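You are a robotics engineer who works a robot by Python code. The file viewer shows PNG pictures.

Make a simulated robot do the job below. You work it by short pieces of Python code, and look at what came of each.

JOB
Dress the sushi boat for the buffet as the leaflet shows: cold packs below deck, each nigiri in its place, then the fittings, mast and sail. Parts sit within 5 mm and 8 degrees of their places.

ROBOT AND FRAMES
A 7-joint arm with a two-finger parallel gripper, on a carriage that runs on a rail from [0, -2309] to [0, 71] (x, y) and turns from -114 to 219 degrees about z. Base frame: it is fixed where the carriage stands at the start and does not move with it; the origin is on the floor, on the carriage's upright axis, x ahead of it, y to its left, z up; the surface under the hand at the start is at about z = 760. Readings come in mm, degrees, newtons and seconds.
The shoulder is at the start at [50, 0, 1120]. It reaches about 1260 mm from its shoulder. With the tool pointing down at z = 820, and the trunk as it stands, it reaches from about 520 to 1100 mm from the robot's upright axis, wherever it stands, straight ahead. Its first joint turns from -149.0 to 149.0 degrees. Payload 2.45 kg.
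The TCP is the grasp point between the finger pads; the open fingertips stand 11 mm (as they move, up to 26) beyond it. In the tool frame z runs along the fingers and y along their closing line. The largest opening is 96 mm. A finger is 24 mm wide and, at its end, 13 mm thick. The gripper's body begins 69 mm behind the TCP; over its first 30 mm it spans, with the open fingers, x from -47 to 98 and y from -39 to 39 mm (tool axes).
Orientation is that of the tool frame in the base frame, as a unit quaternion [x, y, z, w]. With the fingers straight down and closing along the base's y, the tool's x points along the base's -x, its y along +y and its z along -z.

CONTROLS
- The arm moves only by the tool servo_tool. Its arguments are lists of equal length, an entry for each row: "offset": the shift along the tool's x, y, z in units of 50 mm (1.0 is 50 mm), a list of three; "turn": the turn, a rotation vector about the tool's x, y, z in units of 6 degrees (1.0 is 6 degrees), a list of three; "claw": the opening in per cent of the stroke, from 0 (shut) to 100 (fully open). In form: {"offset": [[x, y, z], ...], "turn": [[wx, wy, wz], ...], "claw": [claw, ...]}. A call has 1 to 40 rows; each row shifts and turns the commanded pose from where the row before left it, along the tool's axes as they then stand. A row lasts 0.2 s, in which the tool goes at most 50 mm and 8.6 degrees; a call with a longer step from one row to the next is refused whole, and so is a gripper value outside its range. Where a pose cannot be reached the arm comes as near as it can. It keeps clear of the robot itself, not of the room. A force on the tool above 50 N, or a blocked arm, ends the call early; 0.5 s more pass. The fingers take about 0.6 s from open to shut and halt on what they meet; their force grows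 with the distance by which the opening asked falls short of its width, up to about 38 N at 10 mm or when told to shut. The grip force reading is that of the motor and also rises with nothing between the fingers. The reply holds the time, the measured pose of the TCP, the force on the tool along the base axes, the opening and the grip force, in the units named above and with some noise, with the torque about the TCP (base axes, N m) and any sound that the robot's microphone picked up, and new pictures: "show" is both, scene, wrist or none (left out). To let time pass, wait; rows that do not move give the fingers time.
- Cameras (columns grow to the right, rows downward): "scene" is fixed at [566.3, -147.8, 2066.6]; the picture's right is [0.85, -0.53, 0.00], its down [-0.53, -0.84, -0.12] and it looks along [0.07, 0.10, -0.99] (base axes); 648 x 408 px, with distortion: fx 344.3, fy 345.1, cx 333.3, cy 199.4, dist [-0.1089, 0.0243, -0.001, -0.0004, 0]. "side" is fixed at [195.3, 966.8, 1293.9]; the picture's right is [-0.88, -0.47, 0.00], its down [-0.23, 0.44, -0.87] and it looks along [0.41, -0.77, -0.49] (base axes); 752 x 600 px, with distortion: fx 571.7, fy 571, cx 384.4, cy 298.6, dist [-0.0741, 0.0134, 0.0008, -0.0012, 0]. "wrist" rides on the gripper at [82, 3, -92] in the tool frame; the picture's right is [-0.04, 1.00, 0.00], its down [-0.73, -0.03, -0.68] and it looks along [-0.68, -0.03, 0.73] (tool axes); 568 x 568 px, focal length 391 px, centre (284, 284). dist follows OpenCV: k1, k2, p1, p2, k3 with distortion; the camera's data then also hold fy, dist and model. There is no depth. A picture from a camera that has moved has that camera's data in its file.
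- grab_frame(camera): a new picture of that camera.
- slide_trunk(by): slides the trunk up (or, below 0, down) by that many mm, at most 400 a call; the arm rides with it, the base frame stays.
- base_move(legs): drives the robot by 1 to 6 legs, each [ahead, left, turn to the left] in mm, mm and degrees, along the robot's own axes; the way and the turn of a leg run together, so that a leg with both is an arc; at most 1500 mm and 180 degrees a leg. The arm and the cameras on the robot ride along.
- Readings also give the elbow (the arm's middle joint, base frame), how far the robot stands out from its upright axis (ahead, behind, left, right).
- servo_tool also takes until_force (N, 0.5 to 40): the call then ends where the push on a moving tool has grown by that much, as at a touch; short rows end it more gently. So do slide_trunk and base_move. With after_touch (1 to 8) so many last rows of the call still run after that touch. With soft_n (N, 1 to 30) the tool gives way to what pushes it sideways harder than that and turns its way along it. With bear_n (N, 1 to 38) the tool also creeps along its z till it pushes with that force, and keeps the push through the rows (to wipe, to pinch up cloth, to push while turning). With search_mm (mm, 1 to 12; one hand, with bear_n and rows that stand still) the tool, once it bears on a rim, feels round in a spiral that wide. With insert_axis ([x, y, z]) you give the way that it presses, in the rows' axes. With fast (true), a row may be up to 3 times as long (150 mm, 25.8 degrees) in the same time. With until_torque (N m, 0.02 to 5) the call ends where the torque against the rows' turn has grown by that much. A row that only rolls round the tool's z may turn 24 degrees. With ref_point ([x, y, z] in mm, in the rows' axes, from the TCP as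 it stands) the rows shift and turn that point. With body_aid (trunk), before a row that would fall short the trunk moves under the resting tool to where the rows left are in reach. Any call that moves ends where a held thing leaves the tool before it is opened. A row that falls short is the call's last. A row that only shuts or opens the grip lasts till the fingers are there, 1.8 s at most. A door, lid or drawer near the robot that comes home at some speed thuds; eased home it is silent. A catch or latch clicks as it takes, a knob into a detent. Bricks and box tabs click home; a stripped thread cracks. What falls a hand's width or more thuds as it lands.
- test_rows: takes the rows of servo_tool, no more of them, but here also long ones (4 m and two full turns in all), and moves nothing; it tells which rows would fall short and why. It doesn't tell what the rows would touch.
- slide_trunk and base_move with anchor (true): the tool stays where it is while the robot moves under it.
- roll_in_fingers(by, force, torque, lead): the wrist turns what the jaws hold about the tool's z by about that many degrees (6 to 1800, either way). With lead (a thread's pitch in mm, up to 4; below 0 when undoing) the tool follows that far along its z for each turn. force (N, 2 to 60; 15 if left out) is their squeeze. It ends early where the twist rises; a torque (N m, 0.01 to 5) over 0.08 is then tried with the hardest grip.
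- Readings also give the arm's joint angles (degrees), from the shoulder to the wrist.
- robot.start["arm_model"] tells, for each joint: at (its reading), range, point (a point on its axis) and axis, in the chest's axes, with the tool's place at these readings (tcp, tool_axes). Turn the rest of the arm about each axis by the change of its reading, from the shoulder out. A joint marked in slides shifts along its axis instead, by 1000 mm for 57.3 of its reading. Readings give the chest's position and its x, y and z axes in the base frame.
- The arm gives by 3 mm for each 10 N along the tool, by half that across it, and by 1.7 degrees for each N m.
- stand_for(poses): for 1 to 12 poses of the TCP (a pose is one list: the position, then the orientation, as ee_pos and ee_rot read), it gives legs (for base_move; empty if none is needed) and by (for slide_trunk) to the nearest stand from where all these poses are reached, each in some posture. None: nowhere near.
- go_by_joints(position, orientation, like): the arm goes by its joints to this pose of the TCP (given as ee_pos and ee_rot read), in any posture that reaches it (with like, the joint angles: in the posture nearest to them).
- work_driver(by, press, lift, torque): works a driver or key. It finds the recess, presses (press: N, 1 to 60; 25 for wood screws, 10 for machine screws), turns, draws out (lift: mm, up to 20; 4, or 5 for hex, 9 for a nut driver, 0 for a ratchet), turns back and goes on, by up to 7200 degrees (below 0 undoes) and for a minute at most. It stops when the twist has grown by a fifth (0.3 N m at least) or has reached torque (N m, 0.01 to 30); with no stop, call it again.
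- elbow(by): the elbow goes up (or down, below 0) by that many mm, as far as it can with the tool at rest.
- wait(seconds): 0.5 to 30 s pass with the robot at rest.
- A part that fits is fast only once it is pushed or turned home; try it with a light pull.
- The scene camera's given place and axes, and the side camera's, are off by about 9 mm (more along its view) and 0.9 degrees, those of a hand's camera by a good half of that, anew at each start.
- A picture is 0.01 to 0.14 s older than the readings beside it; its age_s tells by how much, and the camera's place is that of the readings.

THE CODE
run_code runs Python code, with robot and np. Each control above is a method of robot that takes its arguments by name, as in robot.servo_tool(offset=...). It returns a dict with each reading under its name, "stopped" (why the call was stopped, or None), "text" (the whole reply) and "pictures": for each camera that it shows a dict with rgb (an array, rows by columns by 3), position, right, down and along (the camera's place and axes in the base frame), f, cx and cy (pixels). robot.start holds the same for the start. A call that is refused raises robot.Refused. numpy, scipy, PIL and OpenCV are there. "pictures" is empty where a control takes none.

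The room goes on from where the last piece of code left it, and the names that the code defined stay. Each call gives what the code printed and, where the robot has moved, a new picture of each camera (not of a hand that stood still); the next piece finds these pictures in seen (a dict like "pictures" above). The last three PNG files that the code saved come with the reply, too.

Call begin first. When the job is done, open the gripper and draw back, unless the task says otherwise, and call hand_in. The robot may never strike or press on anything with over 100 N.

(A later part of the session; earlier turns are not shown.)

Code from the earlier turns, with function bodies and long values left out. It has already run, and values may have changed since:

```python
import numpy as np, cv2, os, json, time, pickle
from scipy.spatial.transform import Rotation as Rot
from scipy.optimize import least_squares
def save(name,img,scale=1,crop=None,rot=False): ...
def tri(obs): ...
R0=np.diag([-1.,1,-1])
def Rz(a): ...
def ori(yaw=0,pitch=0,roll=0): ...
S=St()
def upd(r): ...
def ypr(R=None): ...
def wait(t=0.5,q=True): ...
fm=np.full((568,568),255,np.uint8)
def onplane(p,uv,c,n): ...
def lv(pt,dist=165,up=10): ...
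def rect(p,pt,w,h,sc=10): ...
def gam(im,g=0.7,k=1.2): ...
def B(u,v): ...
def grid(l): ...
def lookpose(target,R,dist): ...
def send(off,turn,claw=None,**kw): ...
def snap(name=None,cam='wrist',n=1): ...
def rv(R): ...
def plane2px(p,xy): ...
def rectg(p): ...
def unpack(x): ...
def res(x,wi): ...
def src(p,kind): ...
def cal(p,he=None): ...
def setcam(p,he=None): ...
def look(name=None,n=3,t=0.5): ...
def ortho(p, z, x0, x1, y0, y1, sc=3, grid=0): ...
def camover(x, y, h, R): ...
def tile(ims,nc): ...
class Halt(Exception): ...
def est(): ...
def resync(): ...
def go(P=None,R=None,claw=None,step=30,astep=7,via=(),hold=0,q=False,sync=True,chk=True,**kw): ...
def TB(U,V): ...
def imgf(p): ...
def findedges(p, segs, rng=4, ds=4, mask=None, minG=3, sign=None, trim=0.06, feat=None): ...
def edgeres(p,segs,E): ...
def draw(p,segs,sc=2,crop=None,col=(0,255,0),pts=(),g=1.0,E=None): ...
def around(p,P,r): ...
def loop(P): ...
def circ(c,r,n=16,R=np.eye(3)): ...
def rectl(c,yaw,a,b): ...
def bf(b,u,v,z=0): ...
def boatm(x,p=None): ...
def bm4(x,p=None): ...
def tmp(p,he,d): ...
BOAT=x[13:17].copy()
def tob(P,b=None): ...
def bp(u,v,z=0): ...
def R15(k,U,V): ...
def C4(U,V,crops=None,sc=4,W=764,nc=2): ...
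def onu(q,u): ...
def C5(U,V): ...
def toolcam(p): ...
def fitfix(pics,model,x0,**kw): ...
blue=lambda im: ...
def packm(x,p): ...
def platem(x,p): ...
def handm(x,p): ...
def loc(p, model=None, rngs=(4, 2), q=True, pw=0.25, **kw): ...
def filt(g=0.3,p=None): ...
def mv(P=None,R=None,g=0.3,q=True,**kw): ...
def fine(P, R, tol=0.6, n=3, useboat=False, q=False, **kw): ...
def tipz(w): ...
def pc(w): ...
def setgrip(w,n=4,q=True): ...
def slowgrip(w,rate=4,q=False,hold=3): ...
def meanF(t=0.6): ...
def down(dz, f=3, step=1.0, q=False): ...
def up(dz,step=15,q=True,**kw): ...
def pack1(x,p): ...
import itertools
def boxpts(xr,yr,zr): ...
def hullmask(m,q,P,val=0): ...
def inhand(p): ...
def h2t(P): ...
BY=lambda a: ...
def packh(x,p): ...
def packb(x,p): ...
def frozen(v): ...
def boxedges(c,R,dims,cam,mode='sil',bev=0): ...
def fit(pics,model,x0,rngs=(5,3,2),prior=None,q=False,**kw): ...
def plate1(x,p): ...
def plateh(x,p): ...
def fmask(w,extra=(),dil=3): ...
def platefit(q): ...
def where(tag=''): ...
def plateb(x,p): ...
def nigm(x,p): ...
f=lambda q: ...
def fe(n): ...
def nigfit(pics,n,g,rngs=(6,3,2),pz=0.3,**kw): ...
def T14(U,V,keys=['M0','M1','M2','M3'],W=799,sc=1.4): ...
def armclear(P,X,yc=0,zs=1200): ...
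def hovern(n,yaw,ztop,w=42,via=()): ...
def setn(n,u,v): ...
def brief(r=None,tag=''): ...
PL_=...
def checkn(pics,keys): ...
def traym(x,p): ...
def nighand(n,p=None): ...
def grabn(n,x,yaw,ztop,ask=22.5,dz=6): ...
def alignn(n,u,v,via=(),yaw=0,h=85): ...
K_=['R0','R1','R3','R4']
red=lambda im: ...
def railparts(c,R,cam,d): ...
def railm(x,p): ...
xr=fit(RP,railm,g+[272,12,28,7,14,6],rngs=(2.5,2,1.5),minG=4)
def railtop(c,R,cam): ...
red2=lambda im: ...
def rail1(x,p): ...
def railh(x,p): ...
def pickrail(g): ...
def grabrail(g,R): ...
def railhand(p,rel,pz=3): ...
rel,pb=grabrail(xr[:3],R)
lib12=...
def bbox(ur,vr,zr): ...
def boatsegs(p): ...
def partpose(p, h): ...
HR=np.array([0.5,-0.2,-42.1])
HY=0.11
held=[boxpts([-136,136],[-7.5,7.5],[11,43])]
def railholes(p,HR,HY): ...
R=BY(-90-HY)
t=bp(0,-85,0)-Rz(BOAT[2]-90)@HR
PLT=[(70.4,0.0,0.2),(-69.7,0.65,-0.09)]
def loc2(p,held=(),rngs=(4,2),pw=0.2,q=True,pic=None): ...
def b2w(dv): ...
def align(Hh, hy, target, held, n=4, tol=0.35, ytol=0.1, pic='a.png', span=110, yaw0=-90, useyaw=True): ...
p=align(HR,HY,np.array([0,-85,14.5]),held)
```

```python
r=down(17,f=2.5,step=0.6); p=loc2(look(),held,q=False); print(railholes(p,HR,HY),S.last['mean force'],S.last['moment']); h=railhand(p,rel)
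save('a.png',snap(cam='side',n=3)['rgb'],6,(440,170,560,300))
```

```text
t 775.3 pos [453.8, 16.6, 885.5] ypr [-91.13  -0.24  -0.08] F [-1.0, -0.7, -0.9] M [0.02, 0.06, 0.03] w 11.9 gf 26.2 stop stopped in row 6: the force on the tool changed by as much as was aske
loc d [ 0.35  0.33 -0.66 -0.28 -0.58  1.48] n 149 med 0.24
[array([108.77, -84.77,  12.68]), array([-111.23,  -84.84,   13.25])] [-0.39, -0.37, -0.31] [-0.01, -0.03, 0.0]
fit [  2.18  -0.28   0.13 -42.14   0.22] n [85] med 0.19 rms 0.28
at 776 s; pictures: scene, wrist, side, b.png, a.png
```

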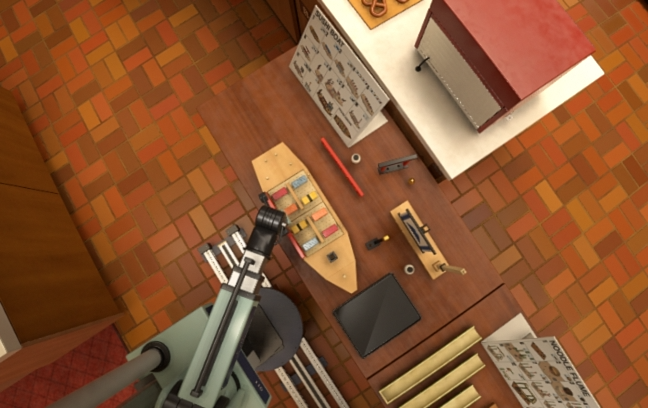

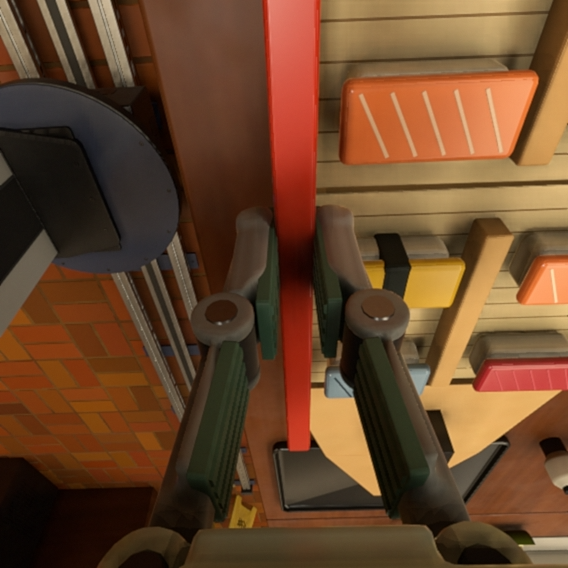

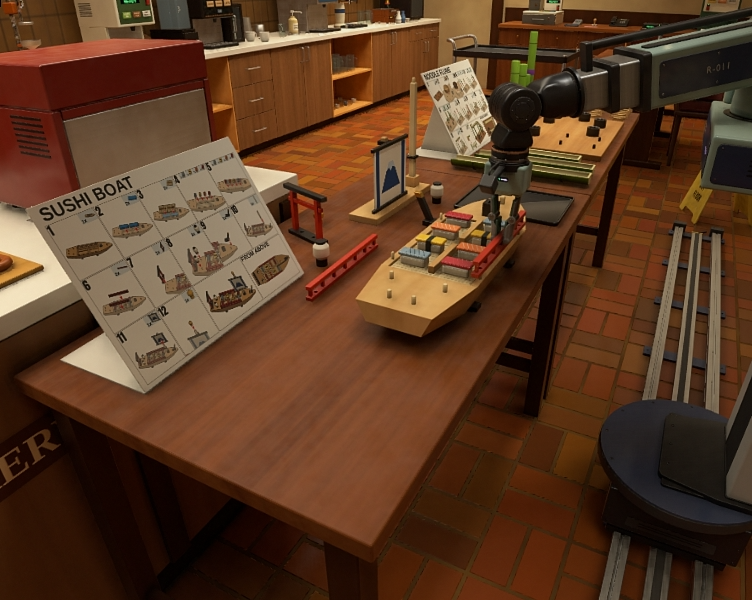

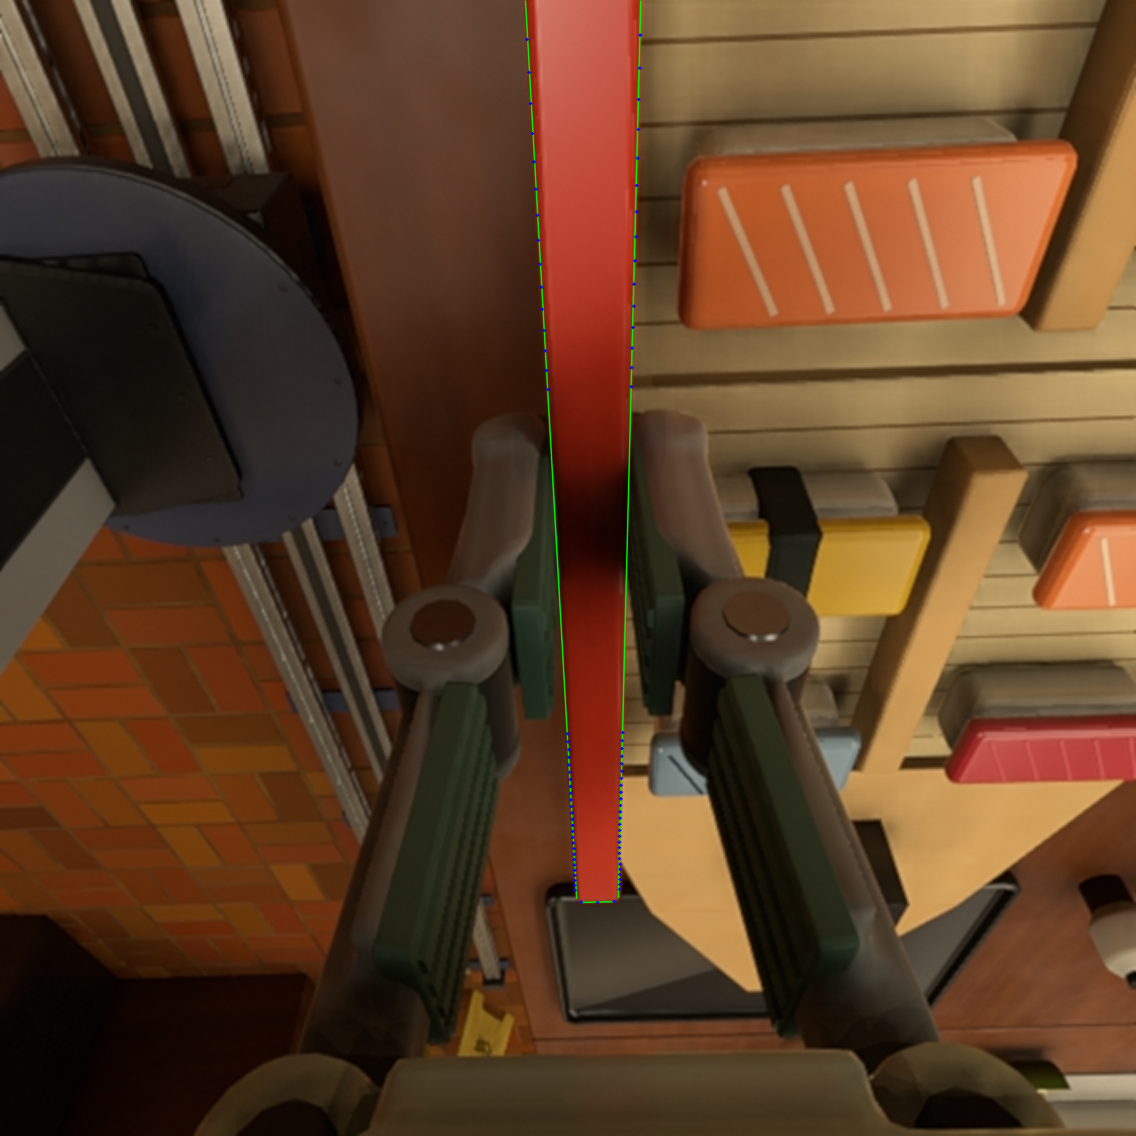

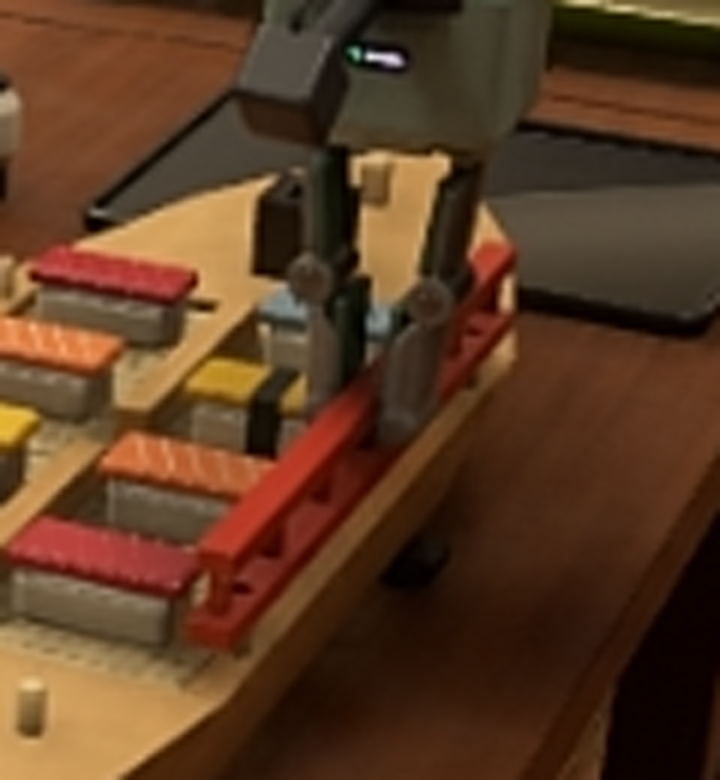

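```python
def FM(n=3):
    F=[];M=[]
    for i in range(n):
        r=wait(0.5); F.append(r['mean force']); M.append(r['moment'])
    return np.mean(F,0),np.mean(M,0)
def tobv(v): q=np.array(v)@Rz(BOAT[2]); return np.array([-q[1],q[0],q[2]])
p=loc2(look(),held,q=False,rngs=(6,3,2),pic='a.png'); print(railholes(p,HR,HY))
up(2)
p=align(HR,HY,np.array([0,-85,14.]),held,n=4); print(railholes(p,HR,HY))
F0,M0=FM(); print(F0,M0)
def probe(nmax,dz=0.6,fmax=3.0,show=lambda p:''):
    for i in range(nmax):
        mv(S.cp+[0,0,-dz],S.cR,g=0,chk=False); F,M=FM(2); p=loc2(look(n=1,t=0),held)
        print(i,'F(u,v,z)',tobv(F-F0),'M',np.array2string(M-M0,precision=3),show(p))
        if np.linalg.norm(F-F0)>fmax: return p,True
    return p,False
p,hit=probe(9,show=lambda p:np.array(railholes(p,HR,HY)).ravel())
```

```text
loc d [ 0.72  0.68 -0.66 -0.07 -0.35  0.65] n 151 med 0.25
[array([108.97, -84.91,  13.2 ]), array([-111.03,  -85.11,   12.46])]
 err [-1.56 -0.89  0.84] yaw 0.02 tilt [ 0.26 -0.17] d [-0.11 -0.71 -1.32] 154
 err [-0.28 -0.23 -0.48] yaw 0.01 tilt [-0.12  0.07] d [-0.19  0.24 -0.14] 151
[array([109.72, -85.21,  13.29]), array([-110.28,  -85.25,   13.75])]
[-0.08 -0.11 -0.35] [ 0.   -0.01 -0.01]
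0 F(u,v,z) [-0.12  0.1   0.14] M [0.012 0.005 0.01 ] [ 109.75  -85.27   13.26 -110.25  -85.26   13.69]
1 F(u,v,z) [-0.01  0.16 -0.09] M [-0.003  0.01   0.015] [ 110.21  -84.38   13.27 -109.79  -84.45   13.74]
2 F(u,v,z) [-0.52 -0.61  1.9 ] M [-0.008  0.045  0.065] [ 110.04  -84.59   12.84 -109.96  -84.91   13.29]
3 F(u,v,z) [-0.3  -0.64  1.29] M [0.057 0.045 0.105] [ 110.06  -84.57   11.46 -109.94  -85.11   12.33]
4 F(u,v,z) [-0.3  -0.77  0.29] M [0.017 0.045 0.08 ] [ 110.05  -84.6    11.53 -109.95  -85.09   12.2 ]
5 F(u,v,z) [-0.3  -0.22  0.26] M [0.032 0.055 0.065] [ 110.03  -84.7    10.59 -109.97  -85.09   11.12]
6 F(u,v,z) [-0.01 -0.23  0.01] M [0.007 0.03  0.03 ] [ 110.03  -84.71   10.59 -109.96  -85.08   11.08]
7 F(u,v,z) [-0.2  -0.15  0.33] M [-0.023  0.03   0.065] [ 109.98  -84.84    9.5  -110.02  -85.13   10.01]
8 F(u,v,z) [-0.29 -0.02  0.27] M [0.012 0.025 0.025] [ 113.72  -84.37    7.6  -106.28  -84.96    8.44]
at 793 s; pictures: scene, wrist, side, a.png
```

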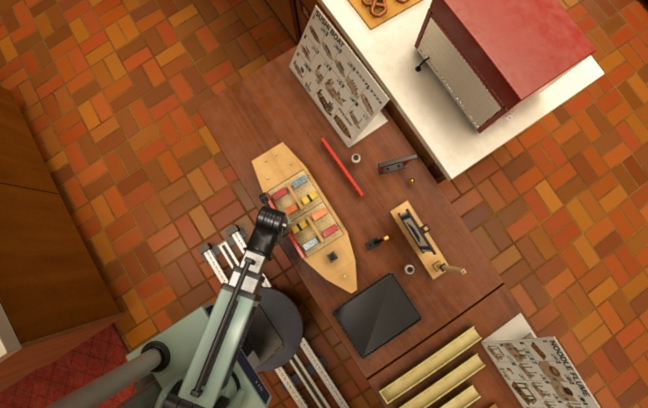

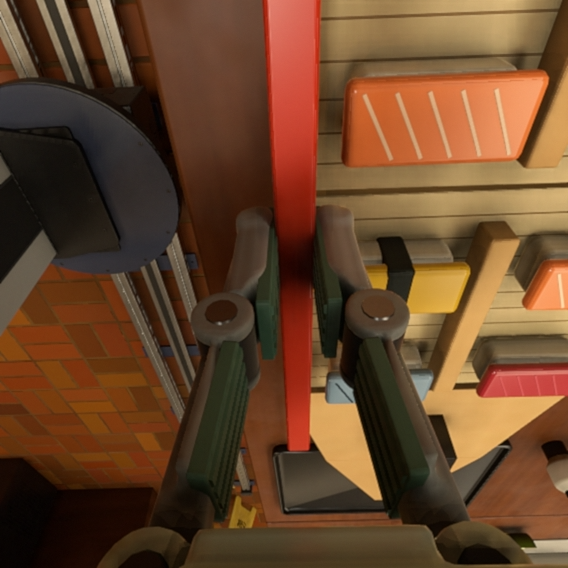

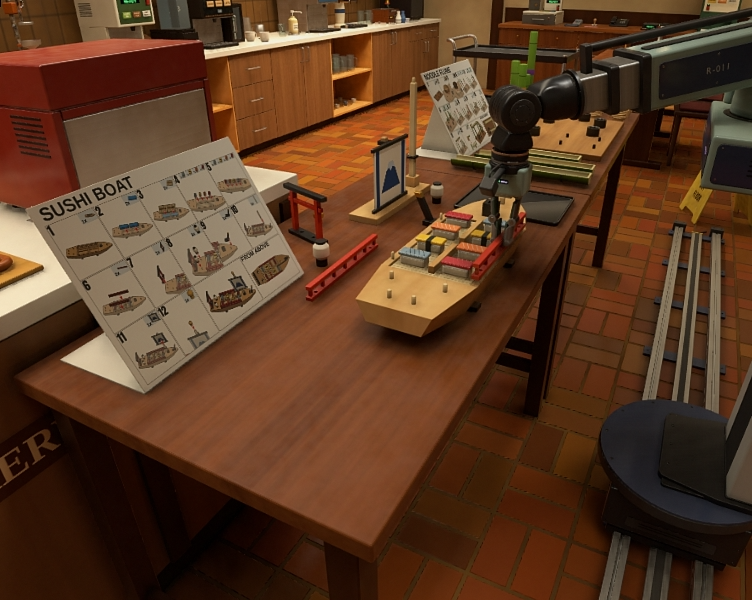

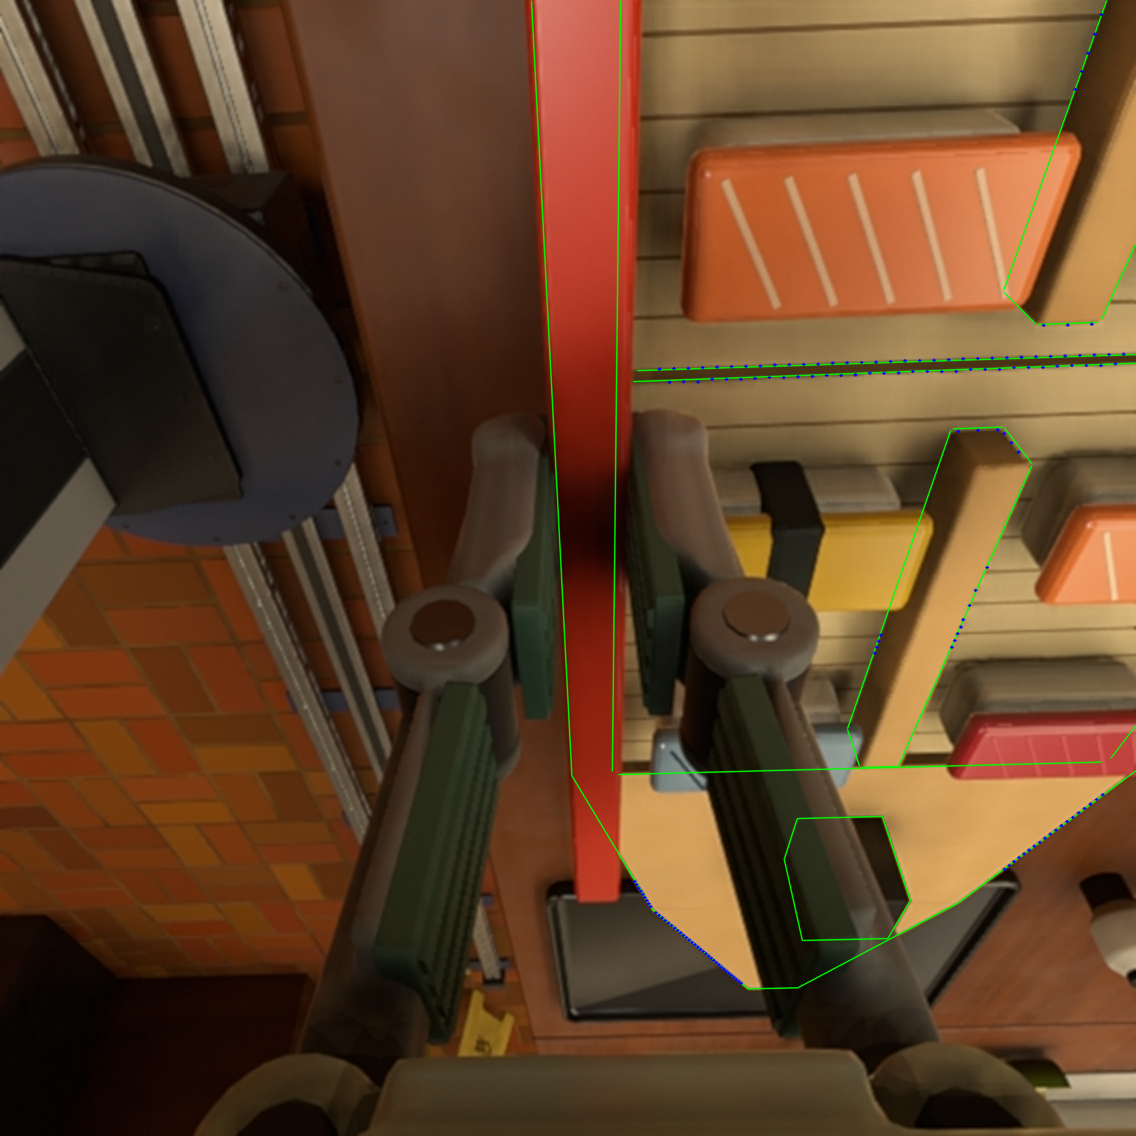

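```python
r=down(13,f=4,step=0.7); p=loc2(look(),held,q=False,rngs=(5,3,2)); print(railholes(p,HR,HY),tobv(np.array(S.last['mean force'])-F0),S.last['moment']); h=railhand(p,rel)
save('b.png',snap(cam='side',n=3)['rgb'],6,(440,170,560,300))
```

```text
t 797.0 pos [455.0, 15.3, 871.1] ypr [-90.97  -0.     0.  ] F [-1.1, 0.7, 1.3] M [-0.09, 0.0, 0.05] w 11.9 gf 26.3 stop stopped in row 16: the force on the tool changed by as much as was ask
loc d [ 0.1   0.56 -0.46 -0.35 -0.3   1.59] n 135 med 0.13
[array([110.06, -84.67,   0.59]), array([-109.93,  -85.24,    0.49])] [-0.46  0.21  0.22] [-0.07, 0.03, 0.09]
fit [  3.35  -0.25   0.12 -42.14   0.31] n [87] med 0.15 rms 0.22
at 798 s; pictures: scene, wrist, side, b.png
```

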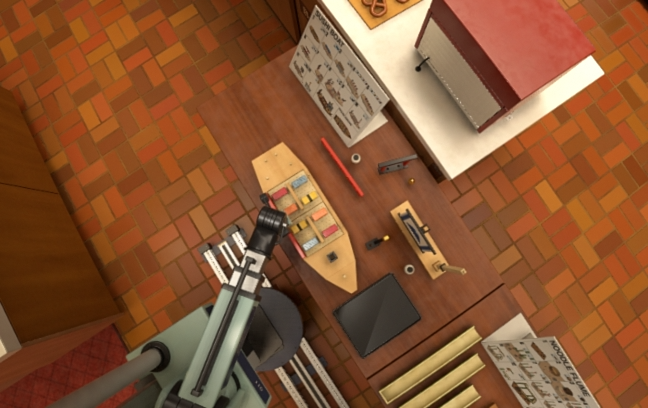

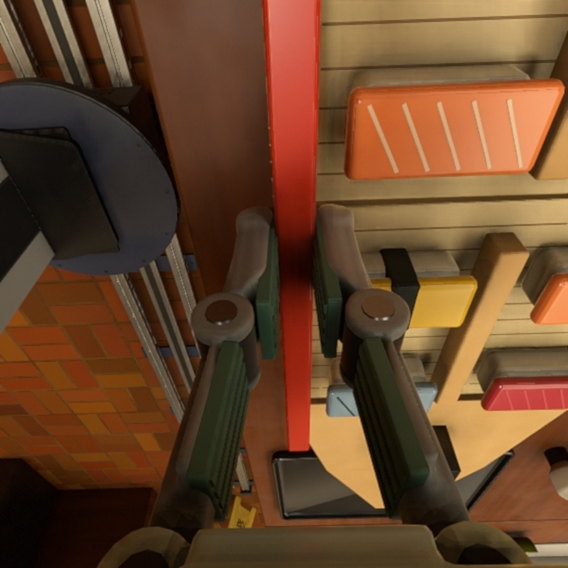

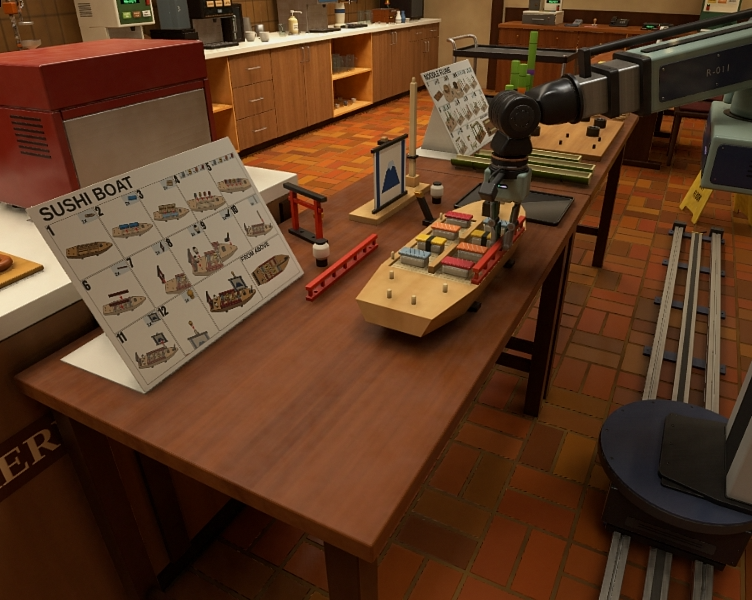

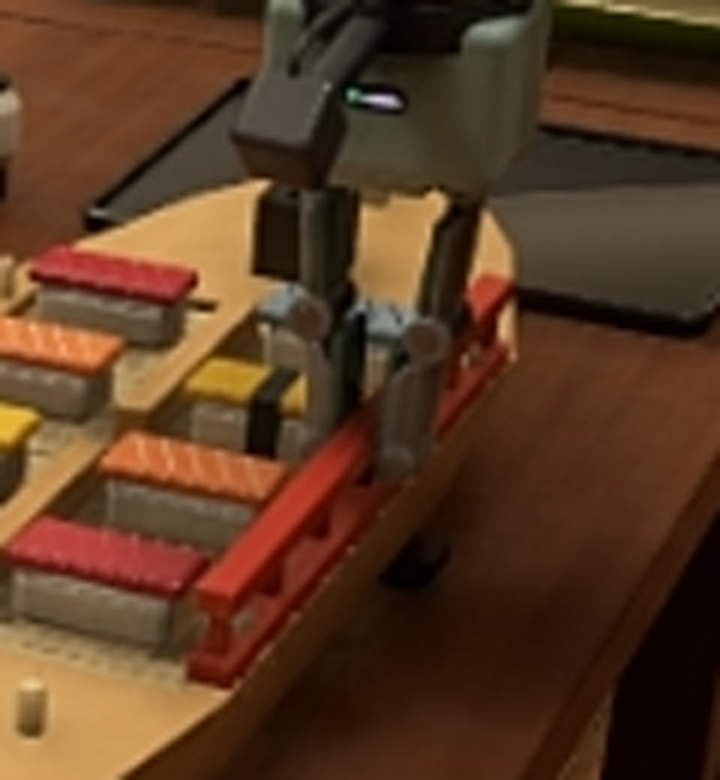

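```python
slowgrip(24,rate=4,q=True); up(20,step=4); up(50)
P_,e=tri([T14(479,483,keys=K_),T14(1035,500,keys=K_),T14(993,1360,keys=K_)]); print('lantern 1 top',P_,np.abs(e).max()); LA1=P_
S.occ.append(bbox([-136,136],[-92.5,-77.5],[0,31.5]))
def pickrail(g,w=26):
    R=ori(g[2]-180,0); P=np.array([g[0],g[1],802.])
    mv(P+[0,0,130],R,claw=pc(w),via=[(np.r_[S.cp[:2],940],S.cR)])
    p=fine(P+[0,0,45],R,n=2,step=15); p['mask']=fmask(w,dil=1)
    x=fit([p],rail1,g,minG=3,rngs=(4,2),feat=red2,ds=3,trim=0.02)
    return x,R,P
x,R,P=pickrail(xr[3:6])
```

```text
lantern 1 top [809.78  85.78 811.87] 0.44451539357203274
fine err [ 0.83 -0.97  0.12] [-0.   -0.01 -0.03] tries 2
fit [751.47  89.55  91.62] n [134] med 0.47 rms 0.54
at 811 s; pictures: scene, wrist, side
```

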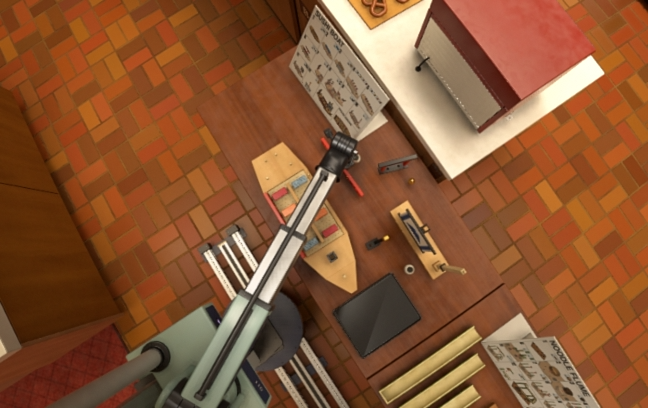

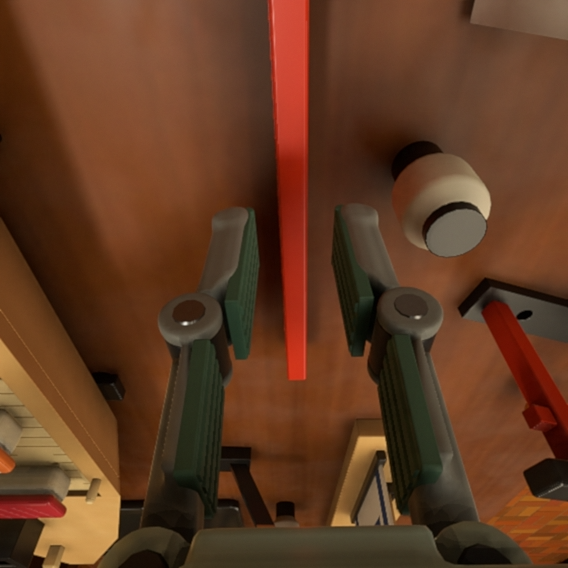

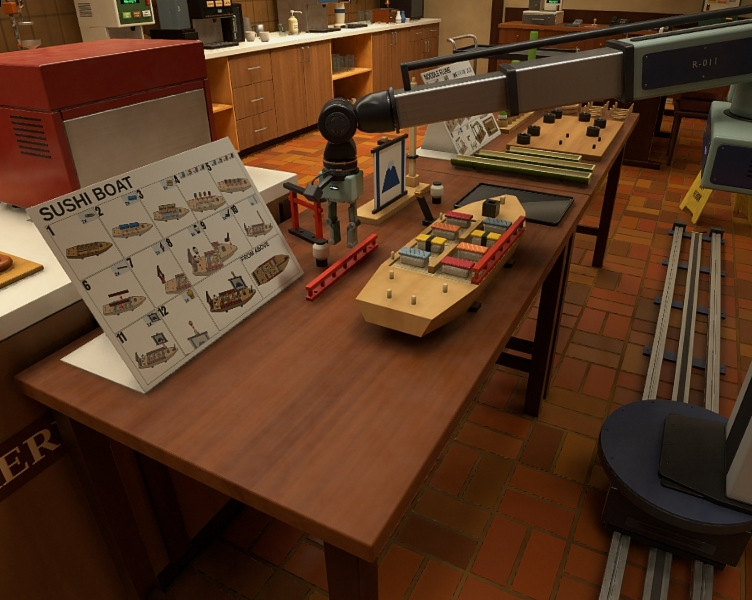

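```python
g=xr[3:6].copy(); g[0]+=0.3
rel,pb=grabrail(g,R); h0=railhand(pb,rel)
up(10,step=3); up(40); h=railhand(look(),rel)
hv=h[0]-8*h[4]-0.1   # same reading as on the first railing, pitch taken out
print('x by picture',hv,'by readings',rel[0])
HR=np.array([(hv+0.2+rel[0])/2,h[1],rel[2]]); HY=h[2]; print(HR,HY)
R=BY(-90-HY); t=bp(0,85,0)-Rz(BOAT[2]-90)@HR
up(75); mv(t+[0,0,55],R)
mv(t+[0,0,24],R,step=10); mv(t+[0,0,16.5],R,step=4)
p=align(HR,HY,np.array([0,85,15.5]),held,n=5,ytol=0.16); print(railholes(p,HR,HY))
```

```text
t 817.9 pos [751.3, 90.1, 802.4] ypr [-88.7  -0.    0. ] F [0.2, 0.9, -0.3] M [-0.01, 0.01, 0.0] w 11.9 gf 26.3 stop 
    > mean force: [0.0, 0.01, 0.19]
by readings: rail foot centre in hand [  0.23  -0.6  -42.59] [-0.05 -0.    0.05]
fit [  1.3   -0.2    0.03 -42.58   0.04] n [85] med 0.3 rms 0.45
fit [  1.52  -0.22   0.06 -42.58   0.01] n [85] med 0.3 rms 0.41
x by picture 1.3373545085559946 by readings 0.22905993028740407
[  0.88  -0.22 -42.59] 0.05931413221581361
 err [0.8  1.49 0.69] yaw -0.17 tilt [-0.12 -0.45] d [ 0.33  0.52 -1.62] 161
 err [0.61 0.75 0.23] yaw 0.36 tilt [ 0.21 -0.02] d [1.38 0.96 0.1 ] 157
 err [0.52 0.84 0.44] yaw -0.17 tilt [0.16 0.  ] d [ 0.62  0.64 -0.45] 160
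 err [-0.93  0.66  1.47] yaw -0.18 tilt [ 0.11 -0.03] d [-0.12  0.35 -0.85] 160
 err [ 0.07 -0.05  0.02] yaw 0.12 tilt [0.19 0.01] d [ 0.3  -0.02 -0.76] 160
[array([110.07,  85.18,  15.89]), array([-109.92,   84.73,   15.15])]
at 833 s; pictures: scene, wrist, side, b.png, a.png
```

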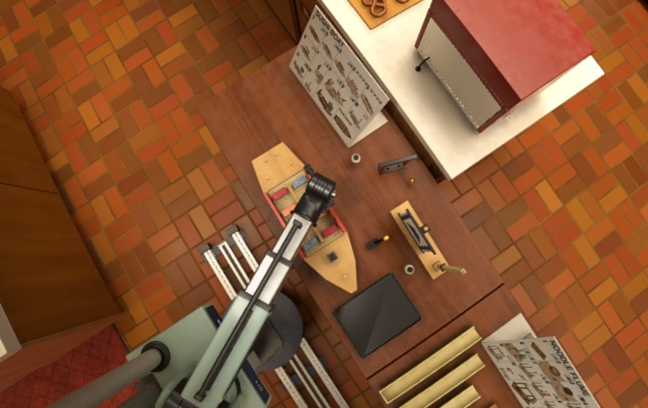

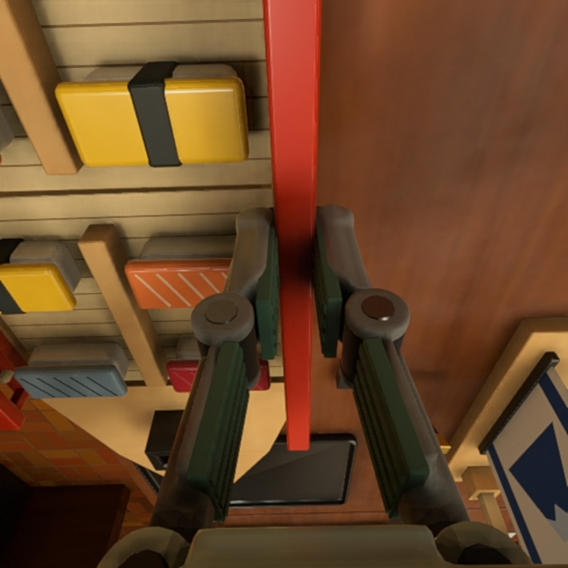

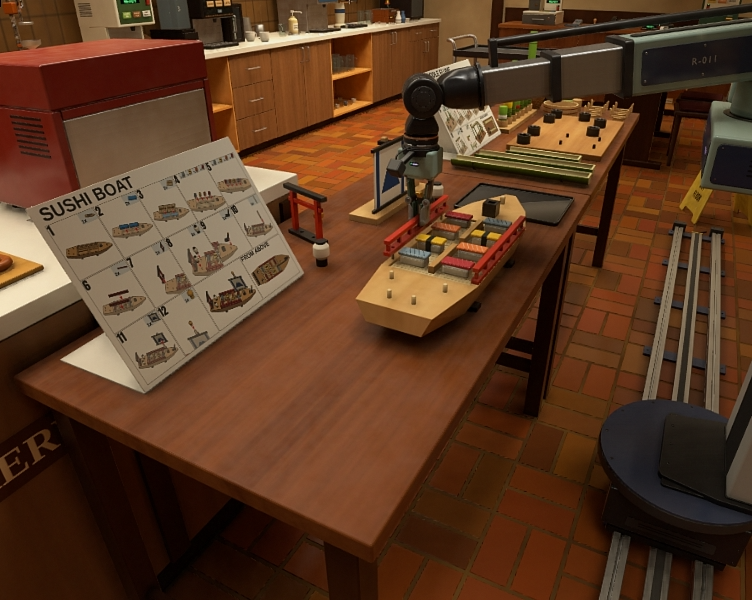

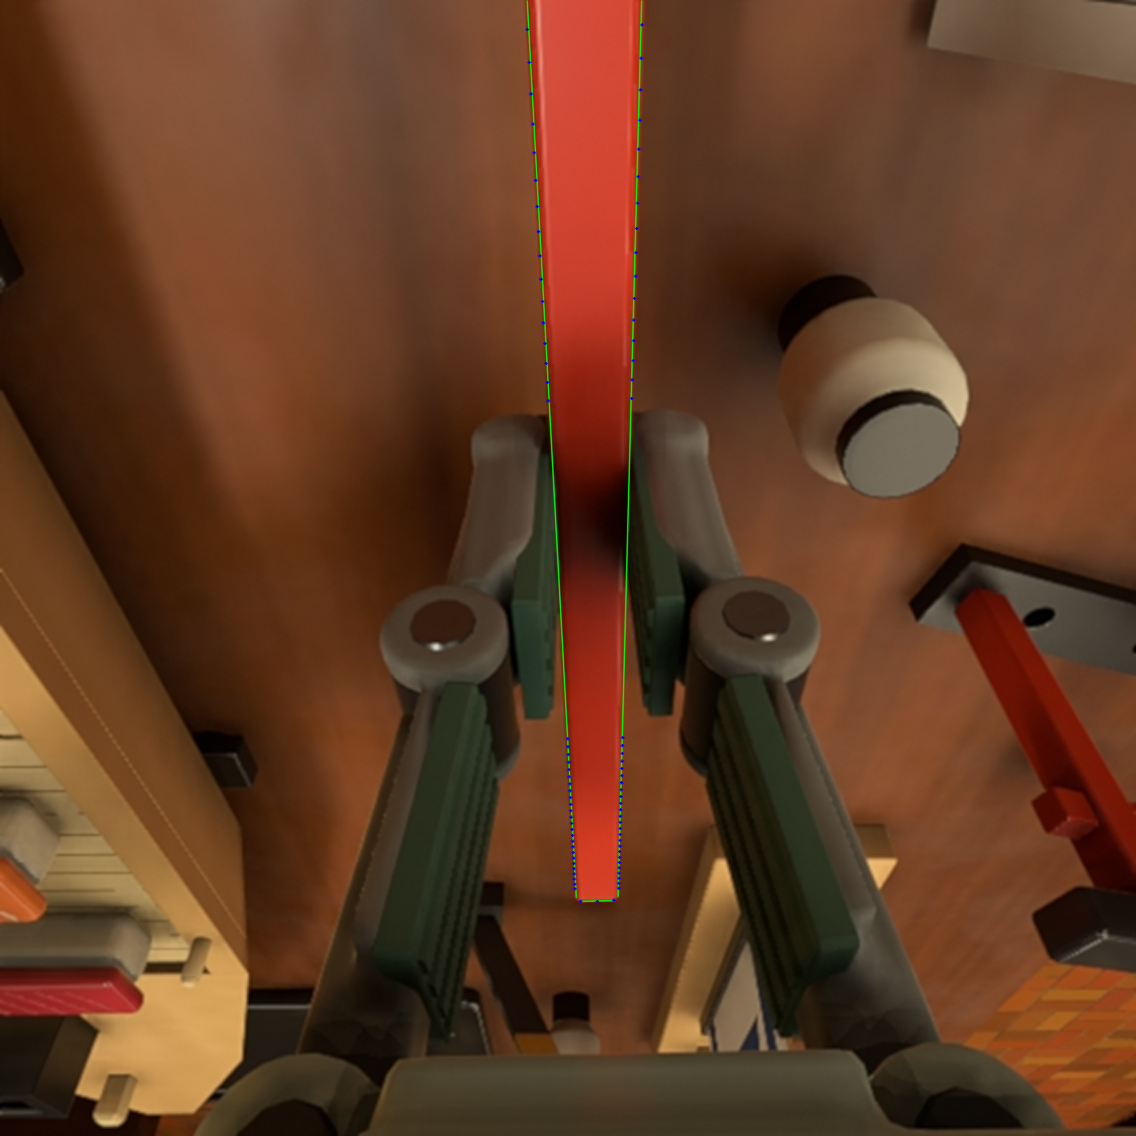

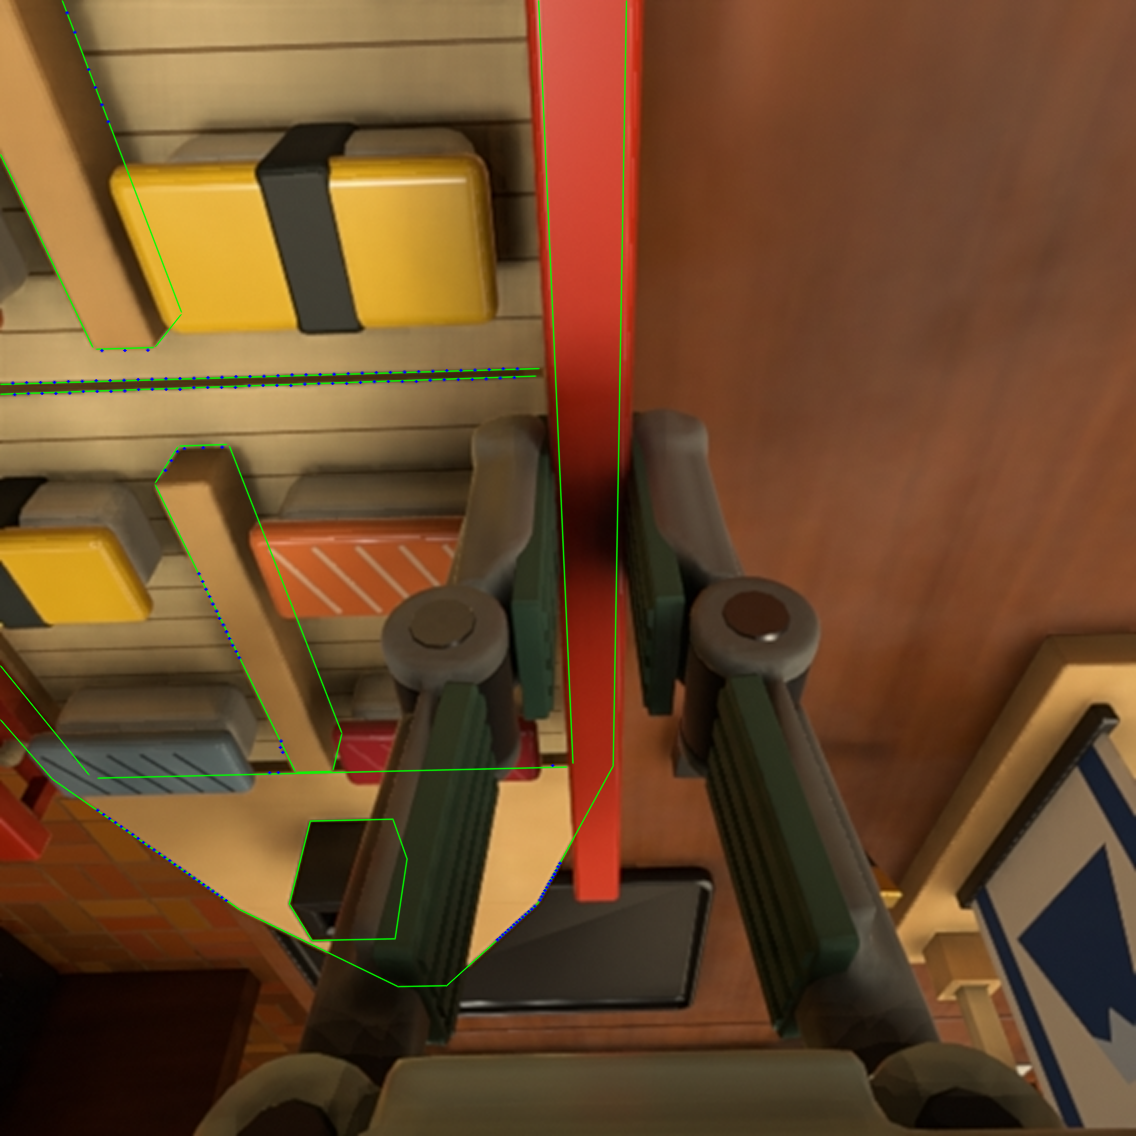

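```python
F0,M0=FM(); print(F0,M0)
p,hit=probe(12,show=lambda p:np.array(railholes(p,HR,HY)).ravel())
if not hit:
    r=down(13,f=4,step=0.7); p=loc2(look(),held,q=False,rngs=(5,3,2)); print(railholes(p,HR,HY),tobv(np.array(S.last['mean force'])-F0),S.last['moment'])
save('b.png',snap(cam='side',n=3)['rgb'],6,(370,170,540,300))
```

```text
[-0.09 -0.01 -0.38] [ 0.02  0.   -0.02]
0 F(u,v,z) [0.19 0.11 0.15] M [-0.007  0.027  0.022] [ 110.06   85.71   14.62 -109.93   84.35   13.93]
1 F(u,v,z) [ 0.25 -0.01  0.15] M [-0.017 -0.033 -0.018] [ 110.08   85.69   14.63 -109.91   84.35   13.95]
2 F(u,v,z) [ 0.08  0.06 -0.01] M [-0.027  0.002 -0.003] [ 110.06   85.69   13.53 -109.94   84.33   12.84]
3 F(u,v,z) [-0.32  1.15  1.1 ] M [ 0.103 -0.058 -0.048] [ 110.72   85.16   12.47 -109.28   84.36   12.41]
4 F(u,v,z) [-0.78  1.07  0.92] M [ 0.043 -0.043 -0.063] [ 110.79   85.07   12.43 -109.21   84.25   12.16]
5 F(u,v,z) [-0.61  0.7   2.38] M [ 0.033 -0.033 -0.093] [ 110.6    85.15   12.17 -109.4    84.46   11.87]
6 F(u,v,z) [0.46 1.79 0.67] M [ 0.018 -0.098 -0.153] [ 110.21   84.86   10.39 -109.79   84.66   10.09]
7 F(u,v,z) [0.35 2.64 0.46] M [-0.012 -0.118 -0.133] [ 110.19   84.82   10.39 -109.81   84.51    9.87]
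8 F(u,v,z) [-0.32  1.21  0.4 ] M [ 0.043 -0.038 -0.103] [ 110.1    85.1     9.17 -109.9    84.48    8.81]
9 F(u,v,z) [-0.14  1.1   0.14] M [-0.002 -0.013 -0.053] [ 110.14   85.16    9.23 -109.86   84.47    8.77]
10 F(u,v,z) [-0.32  1.01  0.16] M [ 0.013 -0.068 -0.068] [ 110.17   85.17    9.25 -109.83   84.51    8.75]
11 F(u,v,z) [-0.    0.65  0.14] M [-0.017 -0.033 -0.023] [ 110.19   85.37    8.13 -109.81   84.45    7.57]
 t 854.8 pos [624.1, 13.7, 873.3] ypr [-90.65   0.08   0.24] F [0.8, -0.3, 0.3] M [0.07, -0.01, -0.11] w 11.9 gf 26.6 stop stopped in row 15: the force on the tool changed by as much as was ask
loc d [ 0.79  0.63 -1.53 -0.32  1.01 -1.19] n 145 med 0.18
[array([109.92,  85.01,  -0.03]), array([-110.08,   84.32,   -0.62])] [-0.63  0.76  0.43] [0.03, -0.01, -0.07]
at 855 s; pictures: scene, wrist, side, b.png
```

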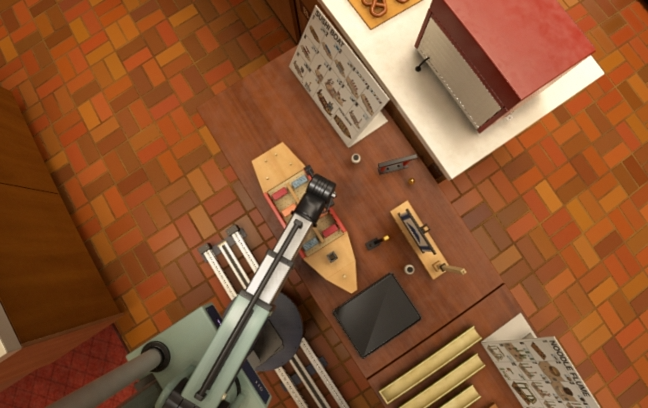

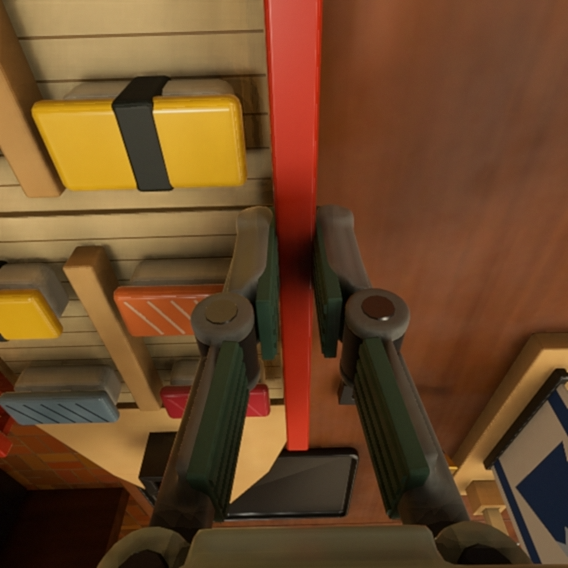

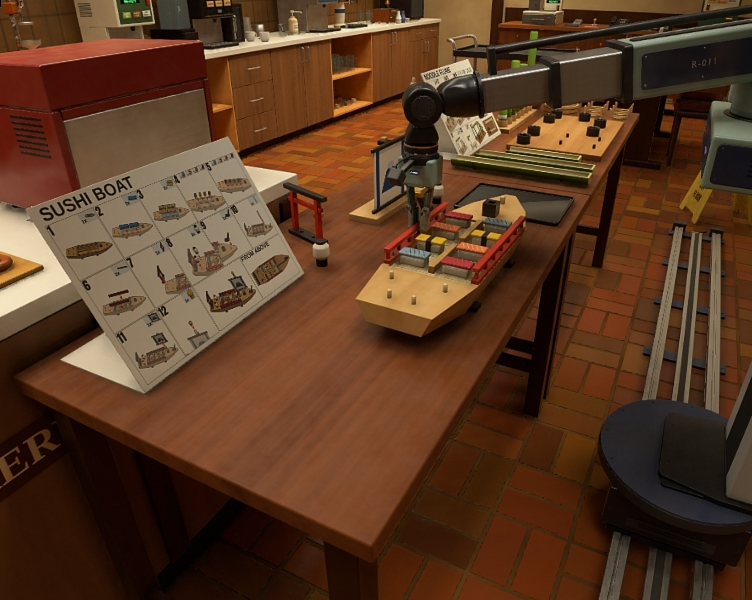

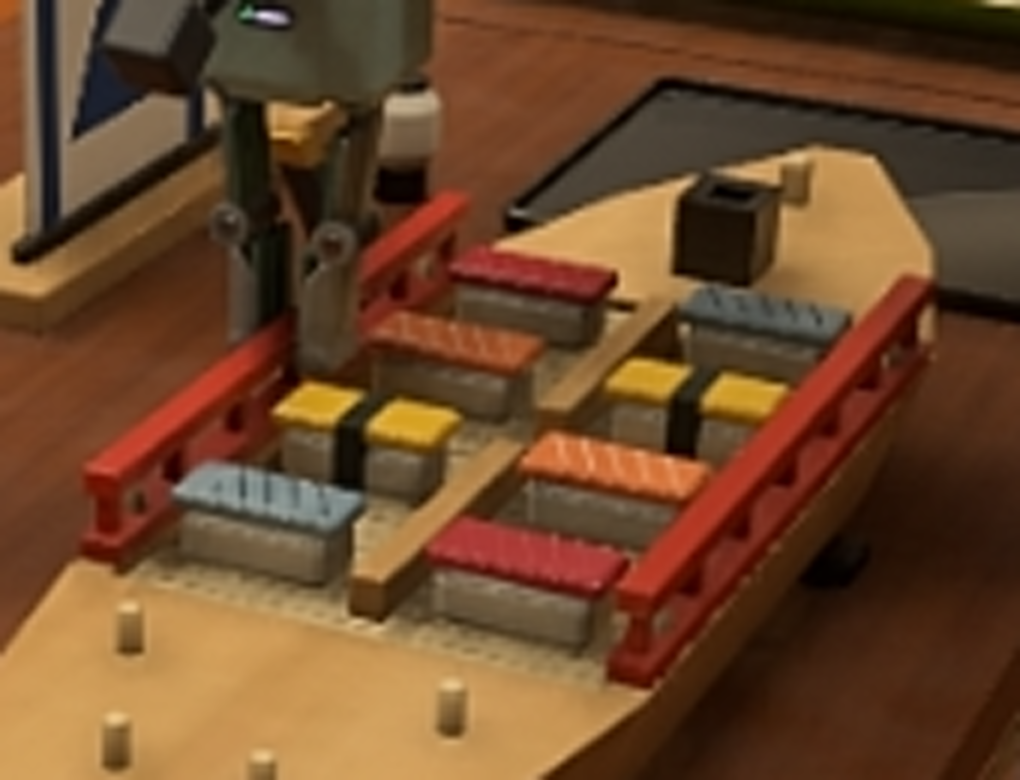

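```python
slowgrip(24,rate=4,q=True); up(20,step=4); up(50)
S.occ.append(bbox([-136,136],[77.5,92.5],[0,31.5]))
mv([640,-200,1010],ori(-60,0),claw=100)
r=upd(robot.base_move(legs=[[0,295,0]])); brief(r); print(r['robot x, y, heading'],r['chest position'])
wait(0.5); resync()
L=[('T2',(770,10,1030),ori(-15,0)),('T0',(890,75,1060),ori(-100,0)),('T1',(890,-150,1060),ori(75,0)),('T3',(830,-120,1040),ori(30,0))]
for n,c,R in L:
    P=camover(*c,R); print(n,P)
    mv(P,R,via=[([870,-40,975],ori(-10,0))] if n=='T1' else []); p=look(n); p['mask']=fm
save('a.png',tile([draw(S.pics[n],[],1.4,g=0.8) for n in ['T0','T1','T2','T3']],2))
```

```text
t 865.4 pos [640.3, 94.3, 1007.9] ypr [-59.9    0.14   0.21] F [0.3, 0.3, -0.6] M [-0.01, 0.03, -0.01] w 96.2 gf 0.1 stop 
[-1.2, -10.0, 0.4] [-0.6, -8.1, 1200.0]
T2 [847.49  -8.32 945.72]
T0 [878.51  -3.79 975.72]
T1 [908.32 -72.51 975.72]
T3 [897.74 -78.16 955.72]
at 883 s; pictures: scene, wrist, side, a.png
```

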